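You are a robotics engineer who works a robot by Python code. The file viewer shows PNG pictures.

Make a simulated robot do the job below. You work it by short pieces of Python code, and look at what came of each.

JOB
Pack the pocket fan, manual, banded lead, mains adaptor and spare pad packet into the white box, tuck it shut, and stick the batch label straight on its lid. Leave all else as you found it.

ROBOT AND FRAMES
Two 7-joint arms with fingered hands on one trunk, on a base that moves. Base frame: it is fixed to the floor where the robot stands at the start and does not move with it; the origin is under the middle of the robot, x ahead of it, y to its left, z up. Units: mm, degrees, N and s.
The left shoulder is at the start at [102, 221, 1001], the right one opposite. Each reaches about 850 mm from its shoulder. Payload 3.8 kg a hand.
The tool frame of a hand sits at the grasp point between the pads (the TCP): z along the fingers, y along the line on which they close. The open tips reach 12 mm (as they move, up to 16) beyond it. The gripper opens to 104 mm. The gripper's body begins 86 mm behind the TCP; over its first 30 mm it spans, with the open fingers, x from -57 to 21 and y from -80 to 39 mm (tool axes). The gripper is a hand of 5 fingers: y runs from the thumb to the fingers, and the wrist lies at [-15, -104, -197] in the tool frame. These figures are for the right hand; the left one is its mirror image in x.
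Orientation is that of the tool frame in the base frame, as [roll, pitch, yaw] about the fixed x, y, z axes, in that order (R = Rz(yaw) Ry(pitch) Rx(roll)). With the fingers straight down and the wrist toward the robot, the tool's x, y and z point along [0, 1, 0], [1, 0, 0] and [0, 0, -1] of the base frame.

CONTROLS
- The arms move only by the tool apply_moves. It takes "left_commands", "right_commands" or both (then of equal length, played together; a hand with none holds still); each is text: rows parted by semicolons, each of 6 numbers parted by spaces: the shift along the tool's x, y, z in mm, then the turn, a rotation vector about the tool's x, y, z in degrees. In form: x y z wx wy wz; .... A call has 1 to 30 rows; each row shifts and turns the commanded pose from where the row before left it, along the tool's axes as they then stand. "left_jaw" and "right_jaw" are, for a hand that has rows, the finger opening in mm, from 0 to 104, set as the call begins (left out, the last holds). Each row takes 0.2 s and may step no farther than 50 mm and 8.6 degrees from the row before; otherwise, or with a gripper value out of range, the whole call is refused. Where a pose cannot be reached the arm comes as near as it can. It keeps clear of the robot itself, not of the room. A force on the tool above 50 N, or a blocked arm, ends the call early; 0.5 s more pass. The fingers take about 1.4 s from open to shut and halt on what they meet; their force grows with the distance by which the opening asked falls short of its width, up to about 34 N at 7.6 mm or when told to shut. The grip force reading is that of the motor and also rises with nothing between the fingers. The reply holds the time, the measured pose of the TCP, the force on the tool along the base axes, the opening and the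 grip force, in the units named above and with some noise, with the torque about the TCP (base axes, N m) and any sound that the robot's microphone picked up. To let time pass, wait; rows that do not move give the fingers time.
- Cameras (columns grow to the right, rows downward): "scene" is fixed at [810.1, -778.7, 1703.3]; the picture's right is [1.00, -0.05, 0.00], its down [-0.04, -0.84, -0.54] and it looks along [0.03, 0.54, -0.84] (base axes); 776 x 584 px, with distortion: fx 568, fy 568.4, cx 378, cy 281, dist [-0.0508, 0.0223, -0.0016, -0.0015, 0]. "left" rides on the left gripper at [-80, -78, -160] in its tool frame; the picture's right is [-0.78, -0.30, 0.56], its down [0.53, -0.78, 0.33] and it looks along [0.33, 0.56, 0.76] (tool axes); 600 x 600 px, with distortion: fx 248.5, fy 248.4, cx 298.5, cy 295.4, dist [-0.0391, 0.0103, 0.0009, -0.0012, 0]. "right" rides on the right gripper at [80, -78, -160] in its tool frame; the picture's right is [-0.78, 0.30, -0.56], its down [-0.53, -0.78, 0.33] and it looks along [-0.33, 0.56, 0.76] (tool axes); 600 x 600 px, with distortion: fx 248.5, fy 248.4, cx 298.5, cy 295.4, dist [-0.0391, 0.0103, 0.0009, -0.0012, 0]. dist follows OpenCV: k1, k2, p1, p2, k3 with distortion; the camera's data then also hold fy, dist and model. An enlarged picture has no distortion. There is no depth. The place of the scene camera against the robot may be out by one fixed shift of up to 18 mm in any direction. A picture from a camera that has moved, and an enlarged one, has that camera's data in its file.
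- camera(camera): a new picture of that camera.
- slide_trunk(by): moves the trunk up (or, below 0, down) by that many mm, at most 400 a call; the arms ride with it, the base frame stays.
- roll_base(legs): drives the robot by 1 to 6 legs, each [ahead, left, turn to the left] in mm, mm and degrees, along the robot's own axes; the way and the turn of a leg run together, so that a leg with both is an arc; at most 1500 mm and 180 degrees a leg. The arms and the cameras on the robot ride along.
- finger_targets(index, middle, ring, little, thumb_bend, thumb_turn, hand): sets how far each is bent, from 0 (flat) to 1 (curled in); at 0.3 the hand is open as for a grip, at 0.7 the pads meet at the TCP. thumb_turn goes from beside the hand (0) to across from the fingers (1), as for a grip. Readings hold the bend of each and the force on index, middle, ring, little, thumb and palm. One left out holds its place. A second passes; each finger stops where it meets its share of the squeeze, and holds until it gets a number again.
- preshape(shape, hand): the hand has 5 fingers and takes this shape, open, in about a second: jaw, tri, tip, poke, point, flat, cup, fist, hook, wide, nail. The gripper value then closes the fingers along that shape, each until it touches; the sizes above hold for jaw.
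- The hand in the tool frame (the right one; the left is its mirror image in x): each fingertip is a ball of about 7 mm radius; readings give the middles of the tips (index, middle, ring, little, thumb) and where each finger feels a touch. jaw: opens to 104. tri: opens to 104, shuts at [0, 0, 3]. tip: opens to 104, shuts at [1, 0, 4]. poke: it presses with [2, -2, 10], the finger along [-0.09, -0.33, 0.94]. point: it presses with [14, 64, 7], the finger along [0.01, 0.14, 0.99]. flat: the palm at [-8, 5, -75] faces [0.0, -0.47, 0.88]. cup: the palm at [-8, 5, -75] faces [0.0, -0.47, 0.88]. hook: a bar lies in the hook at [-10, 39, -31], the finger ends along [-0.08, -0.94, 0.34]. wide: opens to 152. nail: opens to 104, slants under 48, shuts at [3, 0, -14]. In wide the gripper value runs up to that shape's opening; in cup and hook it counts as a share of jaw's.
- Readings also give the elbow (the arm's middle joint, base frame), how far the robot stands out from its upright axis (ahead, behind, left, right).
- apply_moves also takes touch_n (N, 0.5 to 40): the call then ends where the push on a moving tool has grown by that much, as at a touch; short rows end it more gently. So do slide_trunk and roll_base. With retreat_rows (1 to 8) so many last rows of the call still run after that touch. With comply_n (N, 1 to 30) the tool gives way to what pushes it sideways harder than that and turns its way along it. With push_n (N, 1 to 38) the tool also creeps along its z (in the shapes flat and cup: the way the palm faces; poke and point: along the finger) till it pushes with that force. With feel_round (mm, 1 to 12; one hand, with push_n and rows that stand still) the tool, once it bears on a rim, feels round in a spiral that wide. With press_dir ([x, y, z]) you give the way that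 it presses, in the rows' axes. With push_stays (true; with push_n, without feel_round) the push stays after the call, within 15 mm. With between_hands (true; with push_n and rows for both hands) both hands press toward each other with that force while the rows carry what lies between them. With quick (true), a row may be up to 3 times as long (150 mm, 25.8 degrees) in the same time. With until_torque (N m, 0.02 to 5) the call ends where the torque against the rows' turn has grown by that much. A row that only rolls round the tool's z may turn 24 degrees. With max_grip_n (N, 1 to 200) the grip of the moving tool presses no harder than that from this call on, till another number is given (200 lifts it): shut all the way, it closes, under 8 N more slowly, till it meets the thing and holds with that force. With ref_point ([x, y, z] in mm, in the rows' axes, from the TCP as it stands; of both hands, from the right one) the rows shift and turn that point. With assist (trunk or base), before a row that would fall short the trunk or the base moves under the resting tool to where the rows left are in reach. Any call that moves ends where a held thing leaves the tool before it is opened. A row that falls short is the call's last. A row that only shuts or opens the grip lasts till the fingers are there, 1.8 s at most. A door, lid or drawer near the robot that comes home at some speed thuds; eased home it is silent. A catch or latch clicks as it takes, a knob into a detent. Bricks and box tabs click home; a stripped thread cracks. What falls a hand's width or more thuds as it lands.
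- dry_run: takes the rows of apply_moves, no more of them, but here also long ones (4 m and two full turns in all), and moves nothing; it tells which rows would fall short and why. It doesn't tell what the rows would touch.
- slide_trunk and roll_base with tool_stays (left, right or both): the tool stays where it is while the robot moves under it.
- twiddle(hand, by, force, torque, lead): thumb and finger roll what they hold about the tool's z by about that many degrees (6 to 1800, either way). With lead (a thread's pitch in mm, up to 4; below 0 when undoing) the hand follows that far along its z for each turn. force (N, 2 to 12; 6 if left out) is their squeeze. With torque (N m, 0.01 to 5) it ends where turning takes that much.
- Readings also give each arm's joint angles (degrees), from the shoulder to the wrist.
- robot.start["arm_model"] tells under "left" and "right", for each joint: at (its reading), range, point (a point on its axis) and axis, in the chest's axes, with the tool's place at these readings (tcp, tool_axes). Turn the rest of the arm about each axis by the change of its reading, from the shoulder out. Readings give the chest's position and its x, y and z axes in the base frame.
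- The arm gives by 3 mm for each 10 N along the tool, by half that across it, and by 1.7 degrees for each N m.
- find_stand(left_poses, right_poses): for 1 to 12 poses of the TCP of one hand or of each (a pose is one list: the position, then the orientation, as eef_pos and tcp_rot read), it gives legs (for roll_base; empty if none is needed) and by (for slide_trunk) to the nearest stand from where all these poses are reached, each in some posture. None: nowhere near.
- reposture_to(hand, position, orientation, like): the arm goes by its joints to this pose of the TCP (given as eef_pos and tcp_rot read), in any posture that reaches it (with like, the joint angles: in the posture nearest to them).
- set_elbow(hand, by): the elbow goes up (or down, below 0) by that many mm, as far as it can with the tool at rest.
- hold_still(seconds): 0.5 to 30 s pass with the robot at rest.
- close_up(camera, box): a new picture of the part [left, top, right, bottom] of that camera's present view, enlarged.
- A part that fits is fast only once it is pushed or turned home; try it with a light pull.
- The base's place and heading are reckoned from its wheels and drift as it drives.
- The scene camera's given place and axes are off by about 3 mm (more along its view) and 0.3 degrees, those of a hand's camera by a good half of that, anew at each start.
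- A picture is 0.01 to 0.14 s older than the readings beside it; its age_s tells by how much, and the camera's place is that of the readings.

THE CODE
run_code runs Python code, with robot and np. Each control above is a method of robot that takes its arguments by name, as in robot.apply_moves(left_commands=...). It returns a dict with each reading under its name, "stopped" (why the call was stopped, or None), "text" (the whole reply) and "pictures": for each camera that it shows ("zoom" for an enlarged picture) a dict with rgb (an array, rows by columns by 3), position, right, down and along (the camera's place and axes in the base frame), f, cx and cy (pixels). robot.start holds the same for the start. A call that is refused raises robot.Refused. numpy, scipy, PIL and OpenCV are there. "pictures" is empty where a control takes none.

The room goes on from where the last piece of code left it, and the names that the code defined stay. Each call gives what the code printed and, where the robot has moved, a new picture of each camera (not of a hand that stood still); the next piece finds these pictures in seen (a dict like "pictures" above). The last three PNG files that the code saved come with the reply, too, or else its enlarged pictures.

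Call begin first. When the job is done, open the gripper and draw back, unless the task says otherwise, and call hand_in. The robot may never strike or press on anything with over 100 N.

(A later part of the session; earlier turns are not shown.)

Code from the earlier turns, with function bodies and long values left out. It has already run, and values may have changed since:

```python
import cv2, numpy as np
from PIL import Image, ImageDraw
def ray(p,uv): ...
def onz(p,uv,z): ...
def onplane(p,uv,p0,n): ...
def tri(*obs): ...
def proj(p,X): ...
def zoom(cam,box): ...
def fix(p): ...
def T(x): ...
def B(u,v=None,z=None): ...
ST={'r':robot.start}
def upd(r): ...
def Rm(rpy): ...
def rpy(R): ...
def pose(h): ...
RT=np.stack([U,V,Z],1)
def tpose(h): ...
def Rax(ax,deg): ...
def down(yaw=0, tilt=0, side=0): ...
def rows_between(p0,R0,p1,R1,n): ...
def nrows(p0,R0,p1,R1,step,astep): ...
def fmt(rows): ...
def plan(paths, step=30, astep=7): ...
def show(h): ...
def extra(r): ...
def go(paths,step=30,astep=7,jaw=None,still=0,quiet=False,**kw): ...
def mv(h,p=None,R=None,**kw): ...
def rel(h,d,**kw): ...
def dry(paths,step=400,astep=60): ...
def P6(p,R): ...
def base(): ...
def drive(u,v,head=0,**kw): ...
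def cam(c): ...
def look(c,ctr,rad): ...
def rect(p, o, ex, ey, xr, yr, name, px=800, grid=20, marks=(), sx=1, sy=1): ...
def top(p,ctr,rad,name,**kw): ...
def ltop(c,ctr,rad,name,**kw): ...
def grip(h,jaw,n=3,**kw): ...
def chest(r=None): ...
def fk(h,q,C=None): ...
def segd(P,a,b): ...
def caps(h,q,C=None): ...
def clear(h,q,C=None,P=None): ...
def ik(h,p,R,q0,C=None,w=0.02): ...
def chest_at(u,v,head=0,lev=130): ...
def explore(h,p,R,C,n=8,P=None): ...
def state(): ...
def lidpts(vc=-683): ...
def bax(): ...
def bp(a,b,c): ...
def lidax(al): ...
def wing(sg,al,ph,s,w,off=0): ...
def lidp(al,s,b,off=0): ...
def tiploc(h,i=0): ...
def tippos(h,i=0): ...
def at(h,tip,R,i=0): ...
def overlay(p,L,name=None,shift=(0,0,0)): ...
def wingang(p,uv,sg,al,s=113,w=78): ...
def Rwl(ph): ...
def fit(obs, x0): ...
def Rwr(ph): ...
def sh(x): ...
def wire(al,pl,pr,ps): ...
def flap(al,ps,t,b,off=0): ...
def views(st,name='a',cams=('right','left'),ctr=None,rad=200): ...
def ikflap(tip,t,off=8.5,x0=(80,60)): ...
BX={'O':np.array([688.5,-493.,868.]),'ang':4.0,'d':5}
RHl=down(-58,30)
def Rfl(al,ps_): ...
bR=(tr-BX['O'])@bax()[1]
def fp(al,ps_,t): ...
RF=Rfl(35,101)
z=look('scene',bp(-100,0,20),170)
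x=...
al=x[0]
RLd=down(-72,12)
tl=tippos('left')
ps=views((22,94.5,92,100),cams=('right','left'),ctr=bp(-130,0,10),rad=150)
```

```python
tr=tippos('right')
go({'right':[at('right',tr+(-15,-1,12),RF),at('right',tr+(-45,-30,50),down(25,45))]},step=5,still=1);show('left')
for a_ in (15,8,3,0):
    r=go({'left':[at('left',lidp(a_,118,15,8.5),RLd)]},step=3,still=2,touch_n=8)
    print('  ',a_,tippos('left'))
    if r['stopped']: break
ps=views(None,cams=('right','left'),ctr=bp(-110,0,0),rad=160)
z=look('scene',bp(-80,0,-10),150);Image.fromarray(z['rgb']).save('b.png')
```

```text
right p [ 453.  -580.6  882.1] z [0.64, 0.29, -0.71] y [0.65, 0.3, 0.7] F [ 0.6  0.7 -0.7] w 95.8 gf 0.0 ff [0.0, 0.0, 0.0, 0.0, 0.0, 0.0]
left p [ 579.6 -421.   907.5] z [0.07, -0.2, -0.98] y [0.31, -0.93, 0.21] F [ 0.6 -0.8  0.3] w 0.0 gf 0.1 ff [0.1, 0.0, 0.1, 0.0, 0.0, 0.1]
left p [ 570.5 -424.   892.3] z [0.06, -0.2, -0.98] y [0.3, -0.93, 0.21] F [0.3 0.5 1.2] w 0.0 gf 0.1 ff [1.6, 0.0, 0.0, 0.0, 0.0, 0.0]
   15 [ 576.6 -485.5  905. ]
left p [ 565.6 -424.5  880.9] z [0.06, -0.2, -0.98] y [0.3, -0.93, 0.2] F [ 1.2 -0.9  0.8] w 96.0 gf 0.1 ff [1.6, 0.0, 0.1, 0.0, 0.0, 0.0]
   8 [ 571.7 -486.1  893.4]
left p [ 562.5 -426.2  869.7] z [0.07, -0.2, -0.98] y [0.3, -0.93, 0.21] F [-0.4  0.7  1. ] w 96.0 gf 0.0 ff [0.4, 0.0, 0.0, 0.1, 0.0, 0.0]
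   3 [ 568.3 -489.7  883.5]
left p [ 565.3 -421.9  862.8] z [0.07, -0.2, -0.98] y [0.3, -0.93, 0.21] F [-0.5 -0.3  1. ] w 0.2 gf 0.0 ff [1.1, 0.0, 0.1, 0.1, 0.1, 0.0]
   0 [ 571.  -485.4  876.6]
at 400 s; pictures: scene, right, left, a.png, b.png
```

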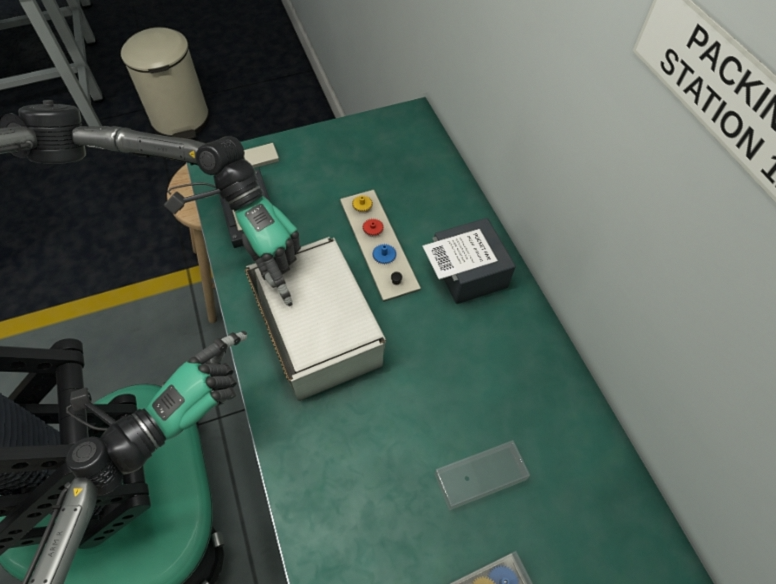

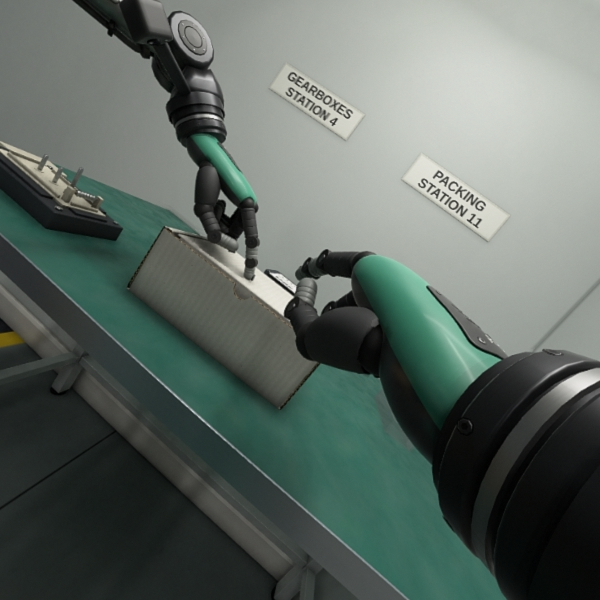

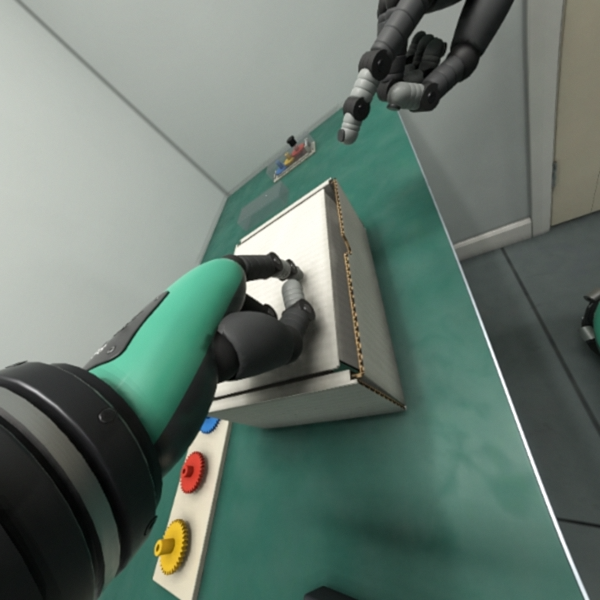

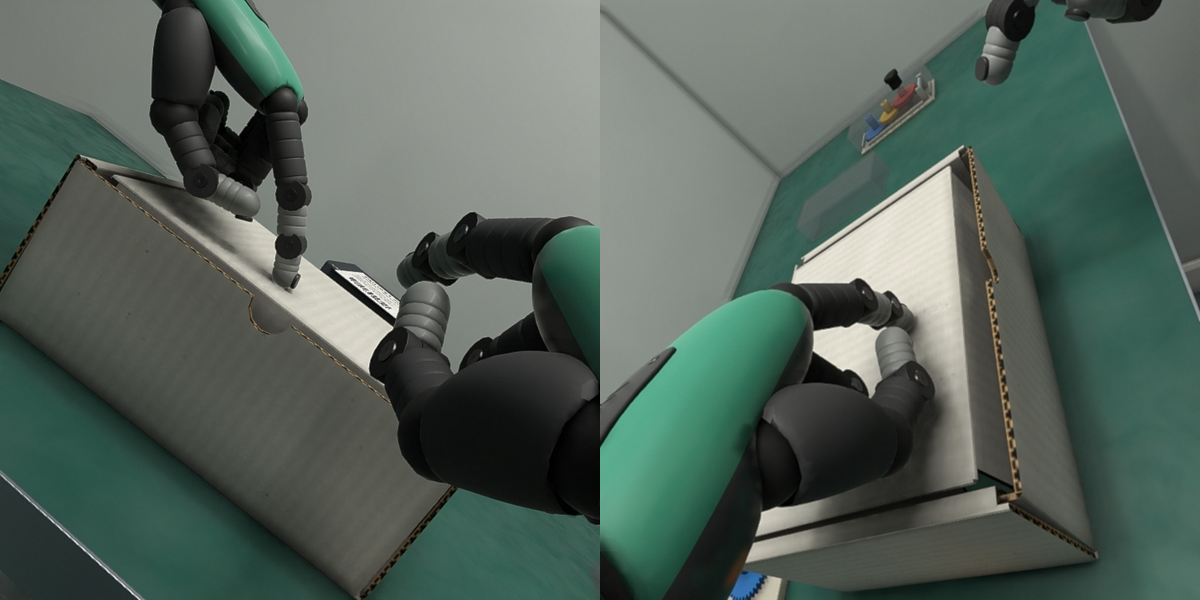

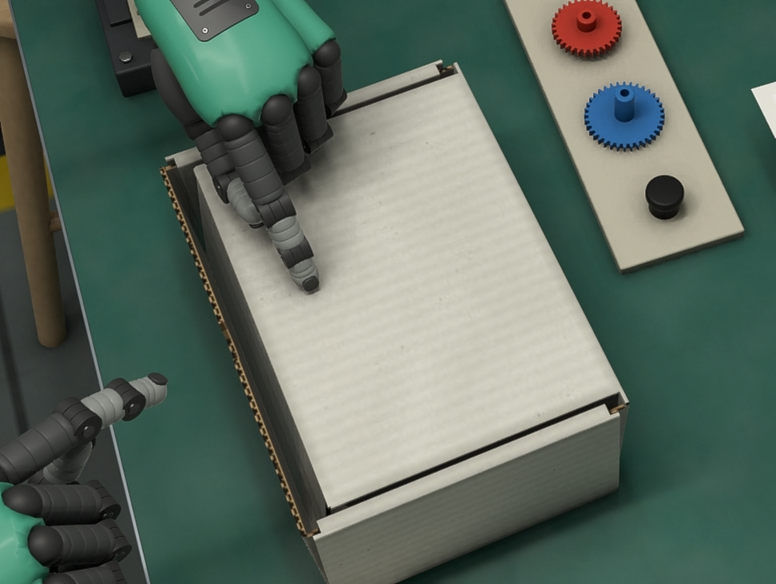

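```python
r=rel('left',(0,0,-10),step=1.5,touch_n=4,still=2);print(tippos('left'));print([l for l in r['text'].split('\n') if not l.startswith(('left','right','chest','trunk','robot','stands'))])
rel('left',(0,0,45),step=4,still=3)
ps=views(None,cams=('right','left'),ctr=bp(-110,0,0),rad=160)
z=look('scene',bp(-80,0,-10),150);Image.fromarray(z['rgb']).save('b.png')
```

```text
STOPPED stopped in row 8 (left hand): the force on the tool changed by as much as was asked; the commanded pose now lies on the row's line, as far along as the tool got
left p [ 566.  -420.4  856.2] z [0.07, -0.22, -0.97] y [0.3, -0.93, 0.23] F [-0.3  0.2  3.2] w 96.0 gf 0.1 ff [2.9, 0.0, 0.0, 0.0, 0.1, 0.1]
[ 571.7 -481.9  870. ]
['time_s: 402.3', "stopped in row 8 (left hand): the force on the tool changed by as much as was asked; the commanded pose now lies on the row's line, as far along as the tool got"]
left p [ 565.4 -421.6  901.1] z [0.07, -0.21, -0.98] y [0.3, -0.93, 0.22] F [-0.4  0.1 -0.3] w 96.0 gf 0.1 ff [0.1, 0.0, 0.1, 0.1, 0.0, 0.0]
at 406 s; pictures: scene, left, a.png, b.png
```

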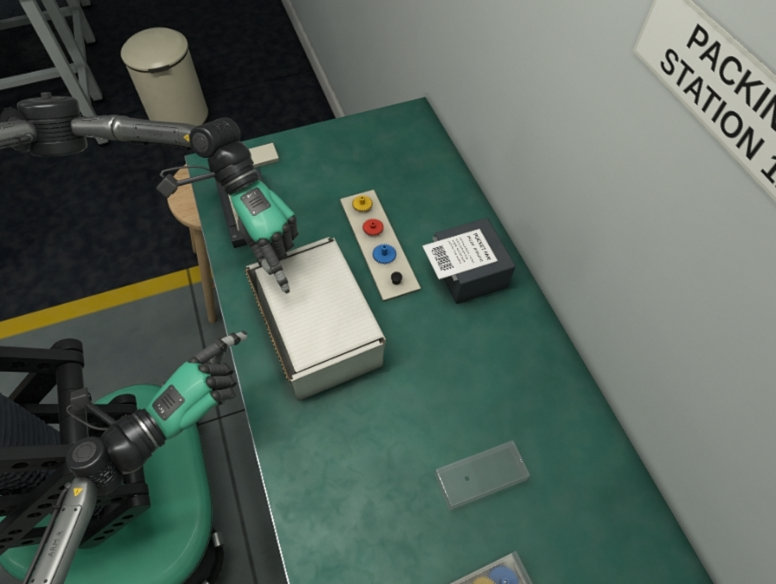

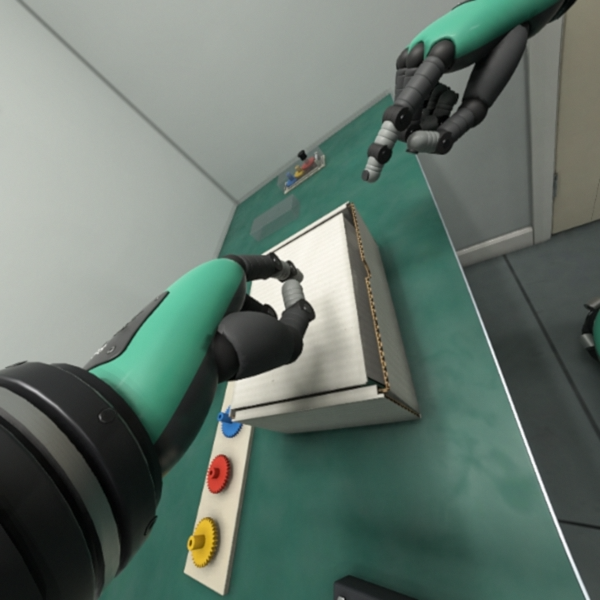

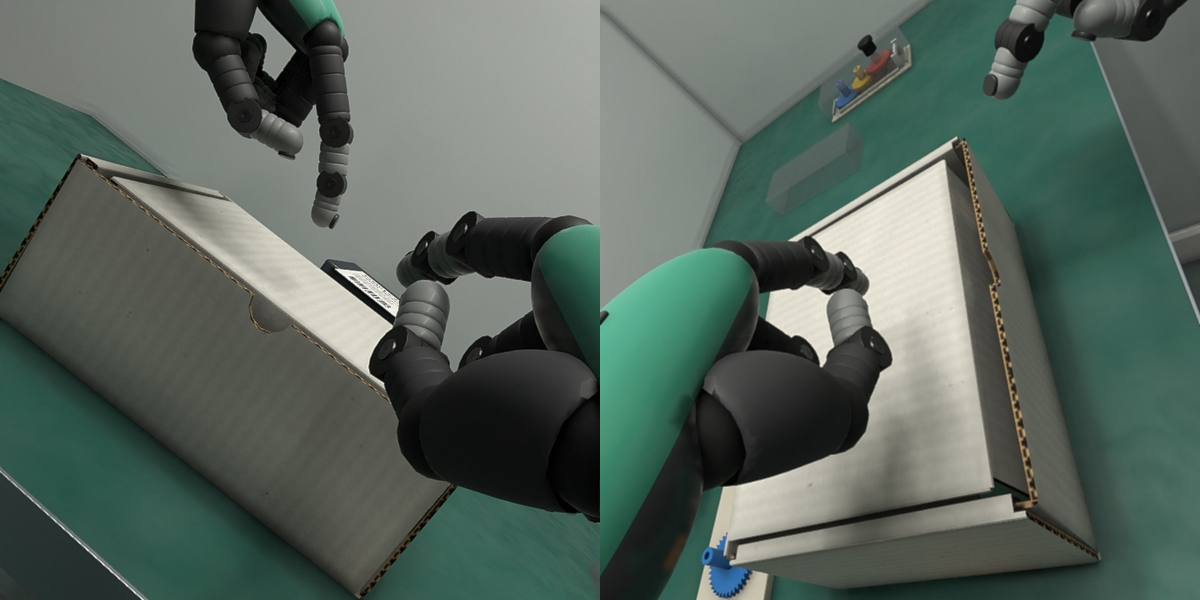

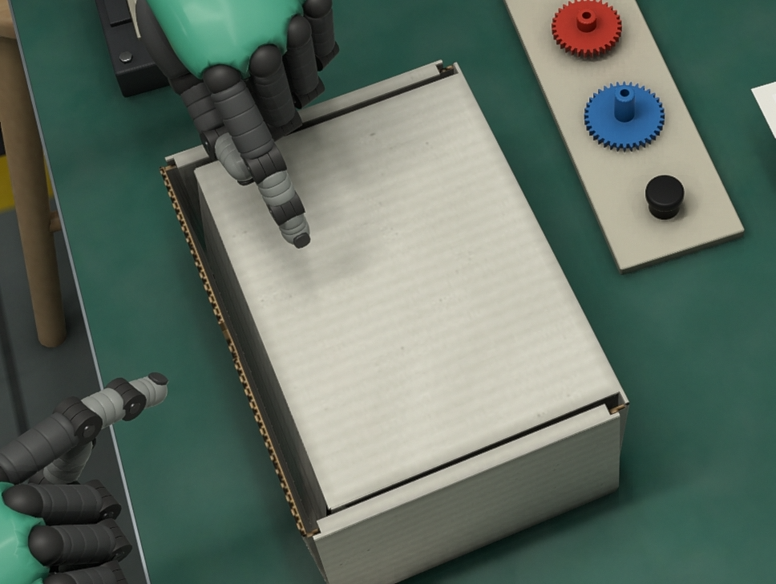

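```python
S13=ltop('scene',bp(-80,0,0),140,'a',grid=10,px=1000)
RBl=down(-58,5);RFr=down(20,50)
go({'left':[at('left',bp(20,-5,45),RBl),at('left',bp(20,-5,-10),RBl)]},step=10,still=1)
go({'right':[at('right',bp(-190,-22,-10),RFr)]},step=10,still=1)
r=go({'left':[at('left',bp(0,-5,-10),RBl)]},step=2,touch_n=1.2);print(tippos('left'),r.get('left_touch'))
r=go({'right':[at('right',bp(-165,-22,-10),RFr)]},step=2,touch_n=1.5);print(tippos('right'),r.get('right_touch'))
ea=bax()[0]
print((tippos('left')-BX['O'])@ea,(tippos('right')-BX['O'])@ea)
```

```text
left p [ 689.2 -437.4  853.9] z [0.05, -0.07, -1.0] y [0.53, -0.84, 0.09] F [-0.3 -0.2 -0.7] w 96.0 gf 0.0 ff [0.0, 0.0, 0.0, 0.0, 0.0, 0.1]
right p [ 467.4 -557.   809.5] z [0.72, 0.26, -0.64] y [0.6, 0.22, 0.77] F [0. 0. 0.] w 95.8 gf 0.1 ff [0.0, 0.0, 0.1, 0.1, 0.1, 0.1]
STOPPED stopped in row 8 (left hand): the force on the tool changed by as much as was asked; the commanded pose now lies on the row's line, as far along as the tool got
left p [ 677.3 -436.8  852.4] z [0.05, -0.07, -1.0] y [0.53, -0.84, 0.09] F [ 0.2 -0.3  0.2] w 0.0 gf 0.2 ff [0.9, 0.1, 0.0, 0.0, 0.0, 0.0]
[ 698.7 -497.3  857.7] [[-19.3, 57.8, -10.7], None, None, None, None]
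STOPPED stopped in row 10 (right hand): the force on the tool changed by as much as was asked; the commanded pose now lies on the row's line, as far along as the tool got
right p [ 484.9 -554.6  808.4] z [0.72, 0.26, -0.64] y [0.6, 0.22, 0.77] F [-0.  -0.4  0.2] w 95.8 gf 0.0 ff [0.7, 0.0, 0.0, 0.0, 0.1, 0.1]
[ 518.1 -527.5  855.9] [[9.6, 68.6, 4.7], None, None, None, None]
11.148954991395122 -172.36103719908758
at 416 s; pictures: scene, right, left, a.png
```

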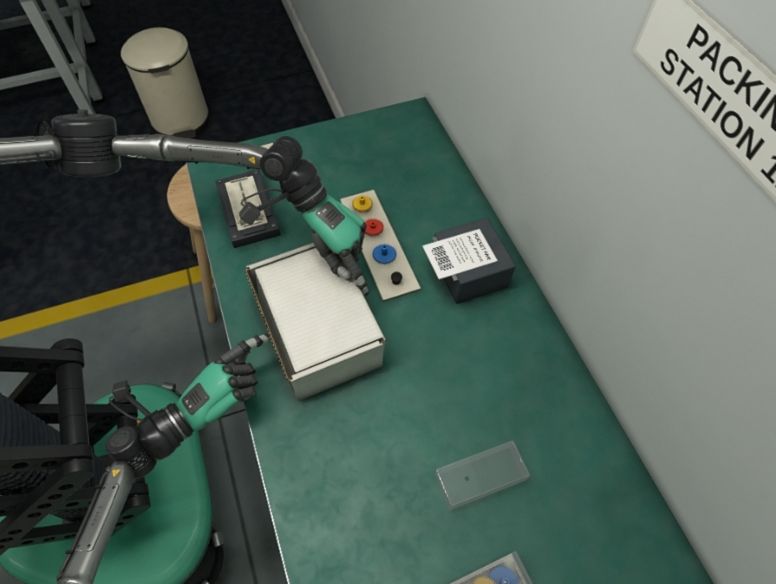

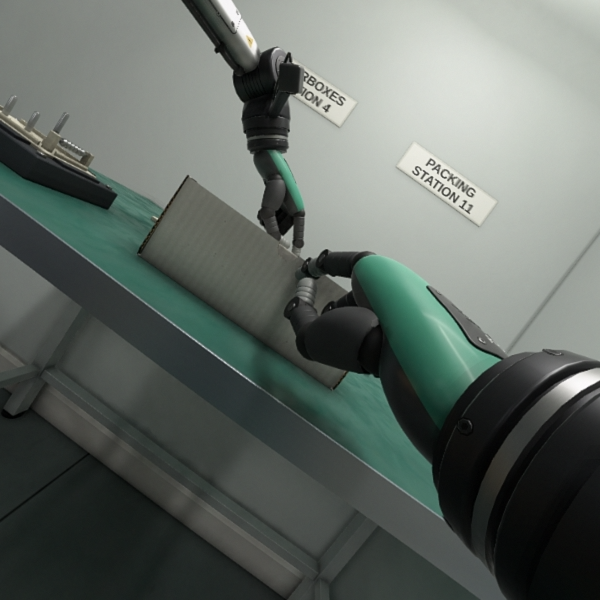

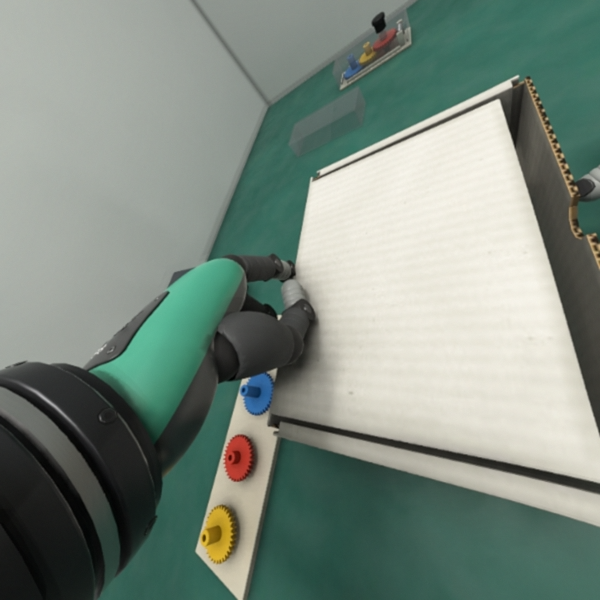

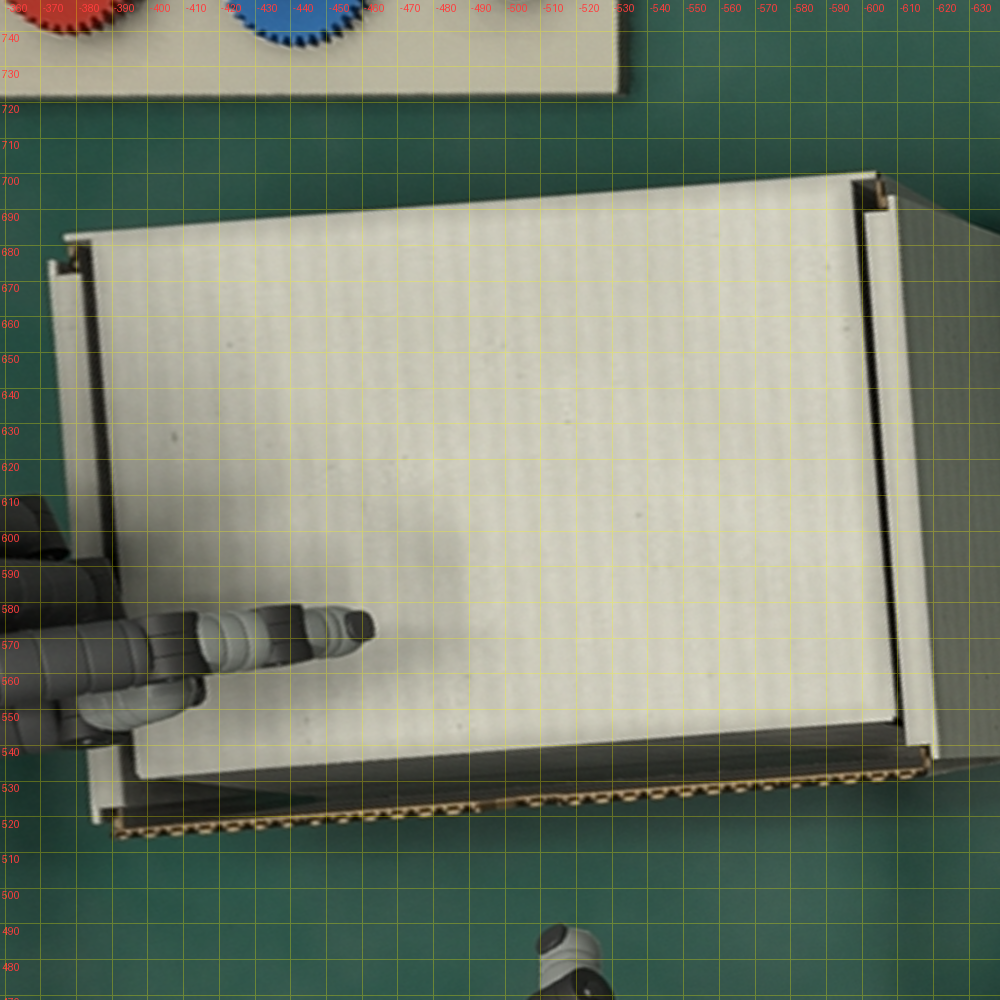

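```python
for i in range(7):
    pl_,_=tpose('left');pr_,_=tpose('right')
    r=go({'left':[(pl_-ea*2.5,None)],'right':[(pr_+ea*2.0,None)]},step=2,still=2,quiet=True)
    Fl=RT.T@np.array(r['left_contact_force']);Fr=RT.T@np.array(r['right_contact_force'])
    print(i,round((tpose('left')[0]-BX['O'])@ea,1),round((tpose('right')[0]-BX['O'])@ea,1),Fl,Fr,r['left_finger forces'][0],r['right_finger forces'][0])
    if min(abs(Fl[0]),abs(Fr[0]))>12: break
S14=ltop('scene',bp(-80,0,0),140,'a',grid=10,px=1000)
```

```text
0 -10.1 -207.3 [ 3.   1.4 -0.6] [-2.  -0.4  1.1] 3.1 3.0
1 -13.1 -206.3 [ 4.6 -0.2  0.6] [-4.1  0.7 -0.1] 3.6 3.9
2 -13.2 -205.5 [ 3.9 -1.1 -0.3] [-4.9 -0.3 -0.6] 3.7 4.8
3 -16.1 -203.1 [4.3 0.1 1. ] [-4.5 -1.3  0.4] 4.5 4.7
4 -18.6 -202.6 [ 7.9  0.2 -1.1] [-9.4 -0.9  0.3] 8.1 8.0
5 -18.0 -200.6 [12.4  1.6  0.9] [-10.8  -2.4  -0.1] 11.8 11.0
6 -18.6 -199.2 [16.8  2.7  0.1] [-15.8  -4.5   0.2] 16.8 17.0
at 424 s; pictures: scene, right, left, a.png
```

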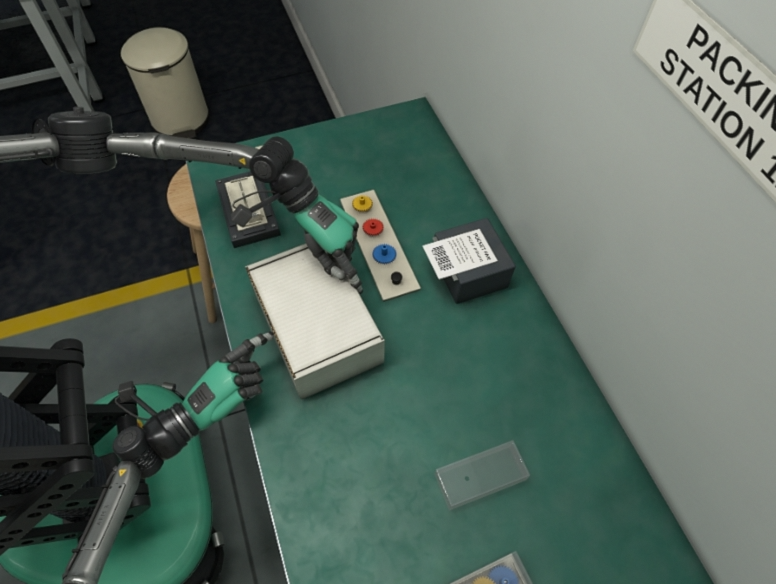

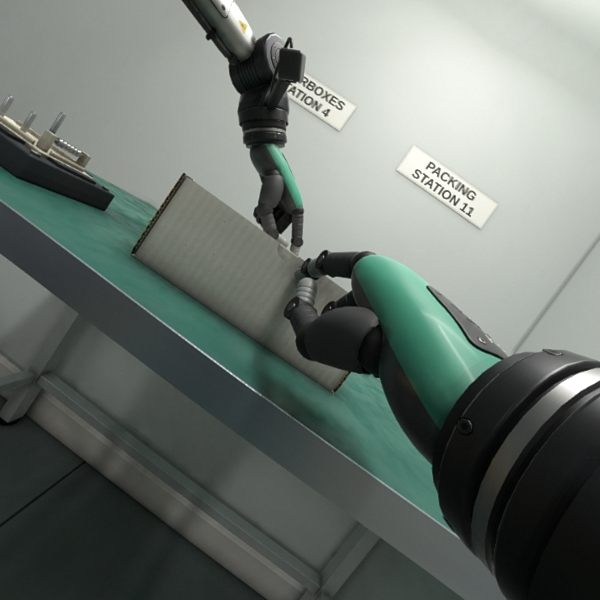

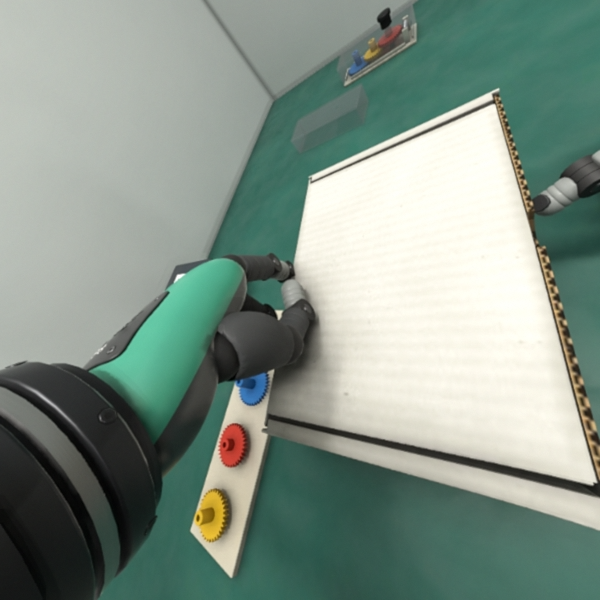

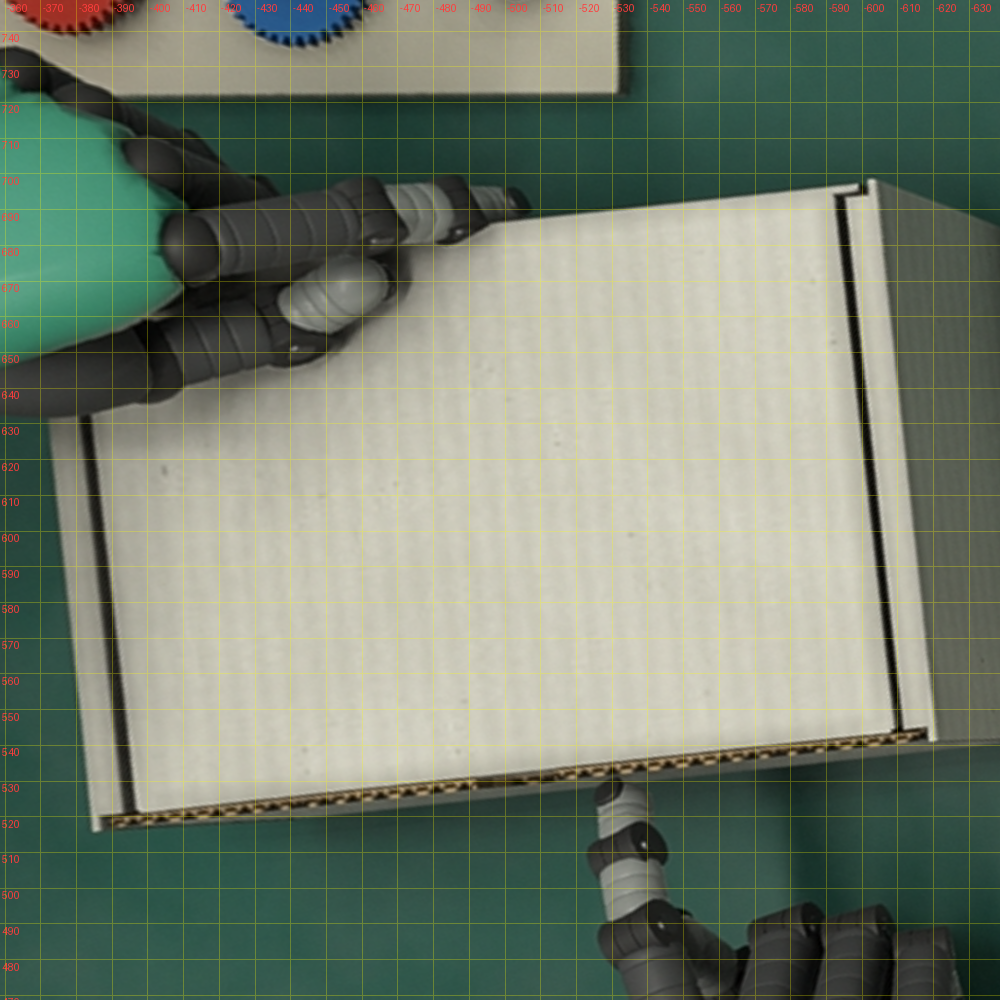

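```python
r=upd(robot.hold_still(seconds=8));extra(r);show('left');show('right')
pl_,_=tpose('left');pr_,_=tpose('right')
go({'left':[(pl_+ea*12,None),(pl_+ea*22,None)],'right':[(pr_-ea*10,None),(pr_-ea*22,None)]},step=2,still=3)
S15=ltop('scene',bp(-80,0,0),140,'a',grid=10,px=1000)
```

```text
left p [ 666.6 -433.8  853.6] z [0.05, -0.07, -1.0] y [0.57, -0.82, 0.08] F [16.5  3.3 -0.8] w 96.0 gf 0.1 ff [17.5, 0.1, 0.0, 0.0, 0.0, 0.0]
right p [ 491.8 -553.6  809. ] z [0.73, 0.27, -0.63] y [0.59, 0.23, 0.78] F [-16.7  -2.8  -1.2] w 0.0 gf 0.2 ff [17.4, 0.0, 0.0, 0.0, 0.0, 0.0]
left p [ 680.1 -437.5  853.5] z [0.04, -0.07, -1.0] y [0.53, -0.84, 0.09] F [-0.3  0.1  0.6] w 96.0 gf 0.1 ff [0.1, 0.1, 0.0, 0.1, 0.0, 0.0]
right p [ 474.4 -555.1  810.1] z [0.72, 0.26, -0.64] y [0.6, 0.22, 0.76] F [ 0.2 -0.9  0.4] w 95.8 gf 0.1 ff [0.0, 0.1, 0.1, 0.1, 0.0, 0.0]
at 436 s; pictures: scene, right, left, a.png
```

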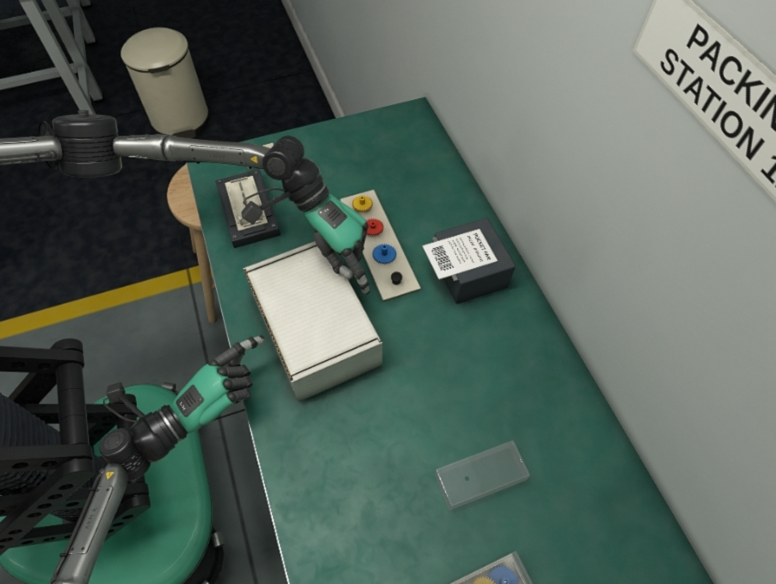

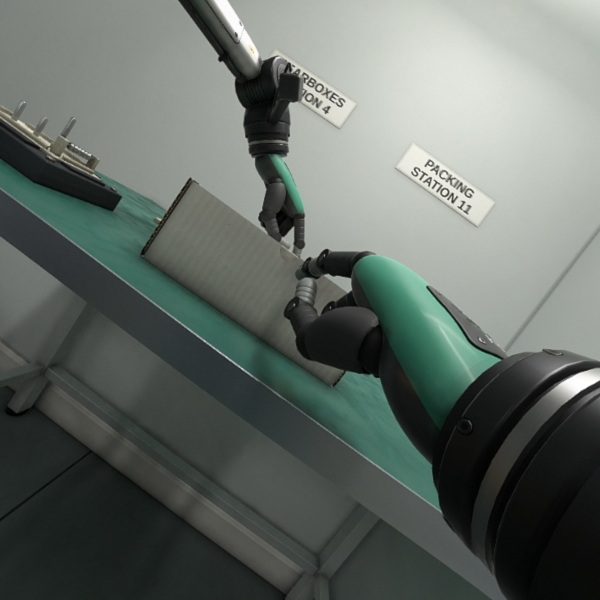

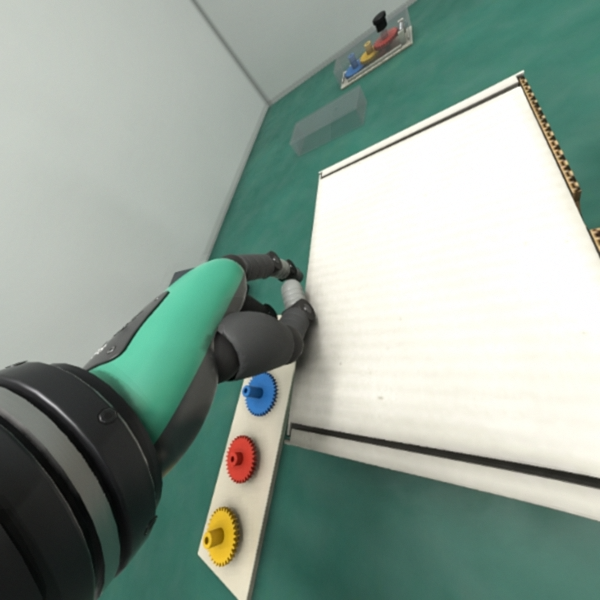

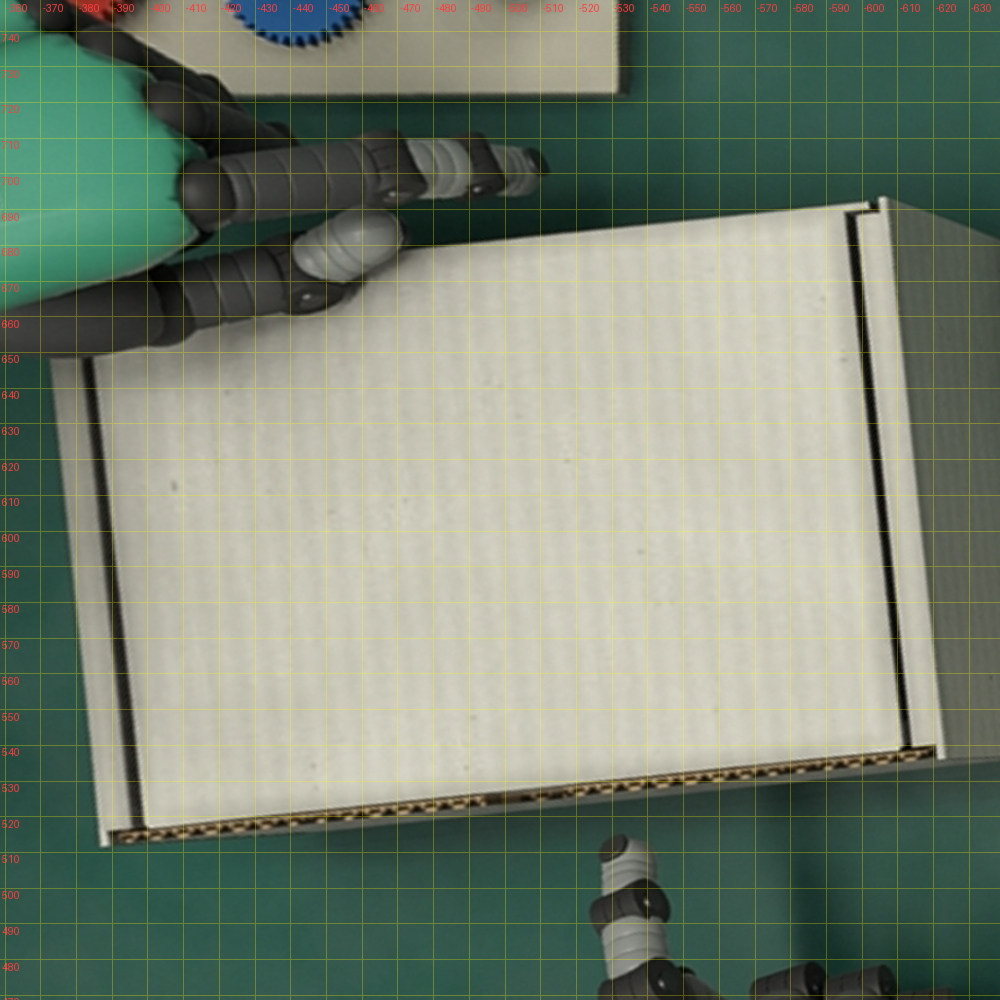

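```python
def setbox(c,ang):
    global BX
    BX={'ang':ang,'d':0,'O':np.array([c[0],c[1],868.])+Rax([0,0,1],ang)@np.array([78.,0,0])}
setbox((602.3,-496.8),6.0)
RSl=down(-65,28);RSr=down(50,28)
go({'left':[at('left',tippos('left')+(3,0,70),RBl),at('left',bp(-78,145,55),RSl),at('left',bp(-78,140,-30),RSl)]},step=18,still=1)
go({'right':[at('right',tippos('right')+(-15,-20,50),RFr),at('right',bp(-150,-150,40),RSr),at('right',bp(-78,-142,-30),RSr)]},step=18,still=1)
r=go({'left':[at('left',bp(-78,120,-30),RSl)]},step=2,touch_n=1.2);print(tippos('left'),r.get('left_touch'))
r=go({'right':[at('right',bp(-78,-120,-30),RSr)]},step=2,touch_n=1.2);print(tippos('right'),r.get('right_touch'))
eb=bax()[1]
print((tippos('left')-BX['O'])@eb,(tippos('right')-BX['O'])@eb);state()
```

```text
left p [ 577.7 -302.6  808.6] z [0.2, -0.42, -0.88] y [0.37, -0.8, 0.47] F [-0.2 -0.2 -0.2] w 96.0 gf 0.1 ff [0.0, 0.0, 0.1, 0.0, 0.0, 0.0]
right p [ 592.5 -689.1  808.9] z [0.31, 0.36, -0.88] y [0.57, 0.68, 0.47] F [-0.2  0.3  0.1] w 95.8 gf 0.1 ff [0.0, 0.0, 0.1, 0.0, 0.0, 0.0]
STOPPED stopped in row 10 (left hand): the force on the tool changed by as much as was asked; the commanded pose now lies on the row's line, as far along as the tool got
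left p [ 580.6 -315.6  807.8] z [0.2, -0.42, -0.88] y [0.37, -0.8, 0.47] F [0.4 1.  0.3] w 0.1 gf 0.1 ff [0.9, 0.0, 0.0, 0.0, 0.0, 0.0]
[ 592.3 -370.8  836.2] [[-17.8, 68.3, 5.2], None, None, None, None]
STOPPED stopped in row 11 (right hand): the force on the tool changed by as much as was asked; the commanded pose now lies on the row's line, as far along as the tool got
right p [ 591.9 -673.3  810.1] z [0.31, 0.36, -0.88] y [0.57, 0.67, 0.48] F [-0.4 -1.   0.2] w 0.0 gf 0.0 ff [1.4, 0.1, 0.0, 0.1, 0.0, 0.0]
[ 616.7 -623.4  838.8] [[17.8, 68.0, 6.2], None, None, None, None]
125.1973028332527 -127.4490461011259
base (array([  26.1, -477.4]), -0.3000000000000007) trunk [-234.0, 223.0] out [604.0, 375.0, 492.0, 513.0]
  left [34.6, 45.0, -34.8, 82.8, -69.1, 49.2, 107.8] elbow [198.9 -60.9 971.8] {'upper': 573, 'fore': 342, 'wrist': 213, 'cam': 322, 'stalk': 321, 'wallR': 804, 'table': 57}
  right [29.9, 50.6, -34.3, 88.9, -72.2, 34.6, 118.1] elbow [ 169.2 -913.   983. ] {'upper': 429, 'fore': 125, 'wrist': 36, 'cam': 187, 'stalk': 133, 'wallR': 147, 'table': 57}
at 450 s; pictures: scene, right, left
```

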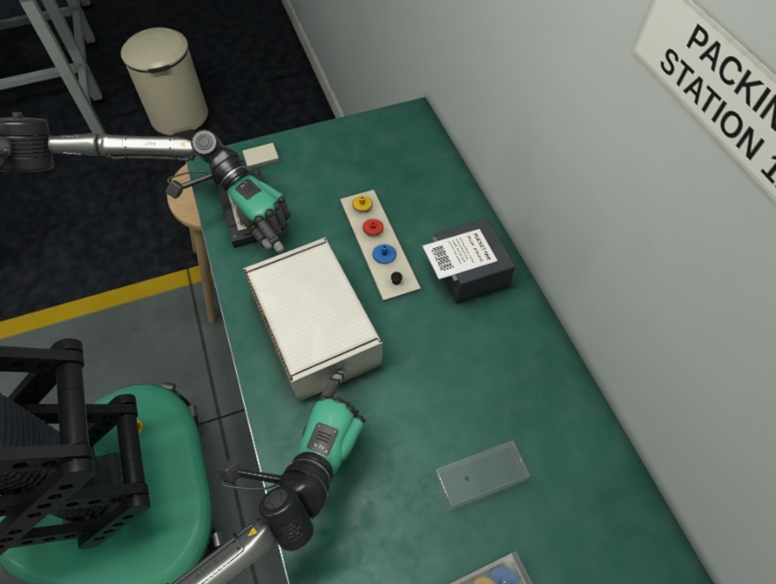

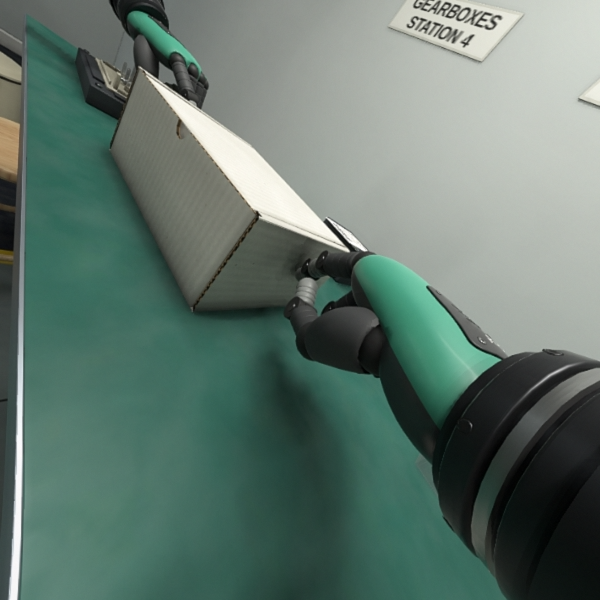

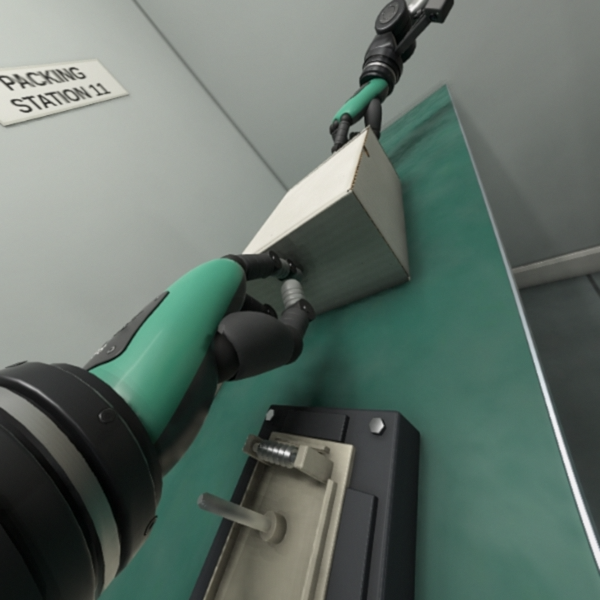

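```python
def slide(c,ang,yl,yr,hw=123.8,zz=837):
    R_=Rax([0,0,1],ang);c=np.array([c[0],c[1],zz],float)+np.array([0,-1,0])
    go({'left':[at('left',c+R_@np.array([0,hw,0]),down(yl,28))],'right':[at('right',c+R_@np.array([0,-hw,0]),down(yr,28))]},step=7,astep=2,still=2);state()
slide((590,-600),3,-66,44)
if not ST['r']['stopped'] and ST['r']['stands out'][3]<610: slide((577,-697),0,-68,38)
S16=ltop('scene',(577,-697,868),140,'a',grid=10,px=1000)
```

```text
left p [ 572.6 -419.1  808. ] z [0.18, -0.43, -0.88] y [0.36, -0.8, 0.47] F [-0.2  5.8 -0.2] w 96.2 gf 0.0 ff [5.9, 0.0, 0.0, 0.0, 0.1, 0.0]
right p [ 565.4 -772.3  808.4] z [0.33, 0.32, -0.89] y [0.64, 0.61, 0.46] F [ 1.3 -3.5  0.3] w 95.6 gf 0.0 ff [3.8, 0.0, 0.0, 0.0, 0.1, 0.0]
base (array([  26.2, -477.3]), -0.3000000000000007) trunk [-234.0, 223.0] out [595.0, 375.0, 466.0, 538.0]
  left [39.2, 38.2, -44.4, 87.2, -79.9, 40.9, 120.1] elbow [221.3 -89.  960.4] {'upper': 542, 'fore': 251, 'wrist': 126, 'cam': 253, 'stalk': 233, 'wallR': 706, 'table': 57}
  right [17.3, 60.0, -22.8, 89.5, -59.7, 35.0, 109.3] elbow [ 125.4 -943.5 1010.2] {'upper': 478, 'fore': 168, 'wrist': 64, 'cam': 214, 'stalk': 167, 'wallR': 115, 'table': 57}
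left p [ 571.4 -518.6  808.5] z [0.18, -0.44, -0.88] y [0.33, -0.82, 0.47] F [0.8 7.1 0.7] w 96.2 gf 0.0 ff [9.5, 0.1, 0.1, 0.0, 0.0, 0.0]
right p [ 544.1 -868.   808. ] z [0.37, 0.29, -0.88] y [0.7, 0.54, 0.47] F [ 0.1 -5.8 -2. ] w 0.0 gf 0.2 ff [6.2, 0.1, 0.0, 0.0, 0.0, 0.0]
base (array([  26.2, -477.3]), -0.3000000000000007) trunk [-234.0, 223.0] out [594.0, 375.0, 417.0, 576.0]
  left [44.9, 27.9, -52.8, 84.7, -91.7, 35.6, 130.6] elbow [ 254.4 -141.9  953.6] {'upper': 486, 'fore': 171, 'wrist': 63, 'cam': 204, 'stalk': 162, 'wallR': 608, 'table': 58}
  right [3.6, 63.4, -7.7, 84.6, -49.4, 38.9, 100.1] elbow [  89.6 -956.1 1018.9] {'upper': 513, 'fore': 232, 'wrist': 109, 'cam': 243, 'stalk': 216, 'wallR': 73, 'table': 56}
at 458 s; pictures: scene, right, left, a.png
```

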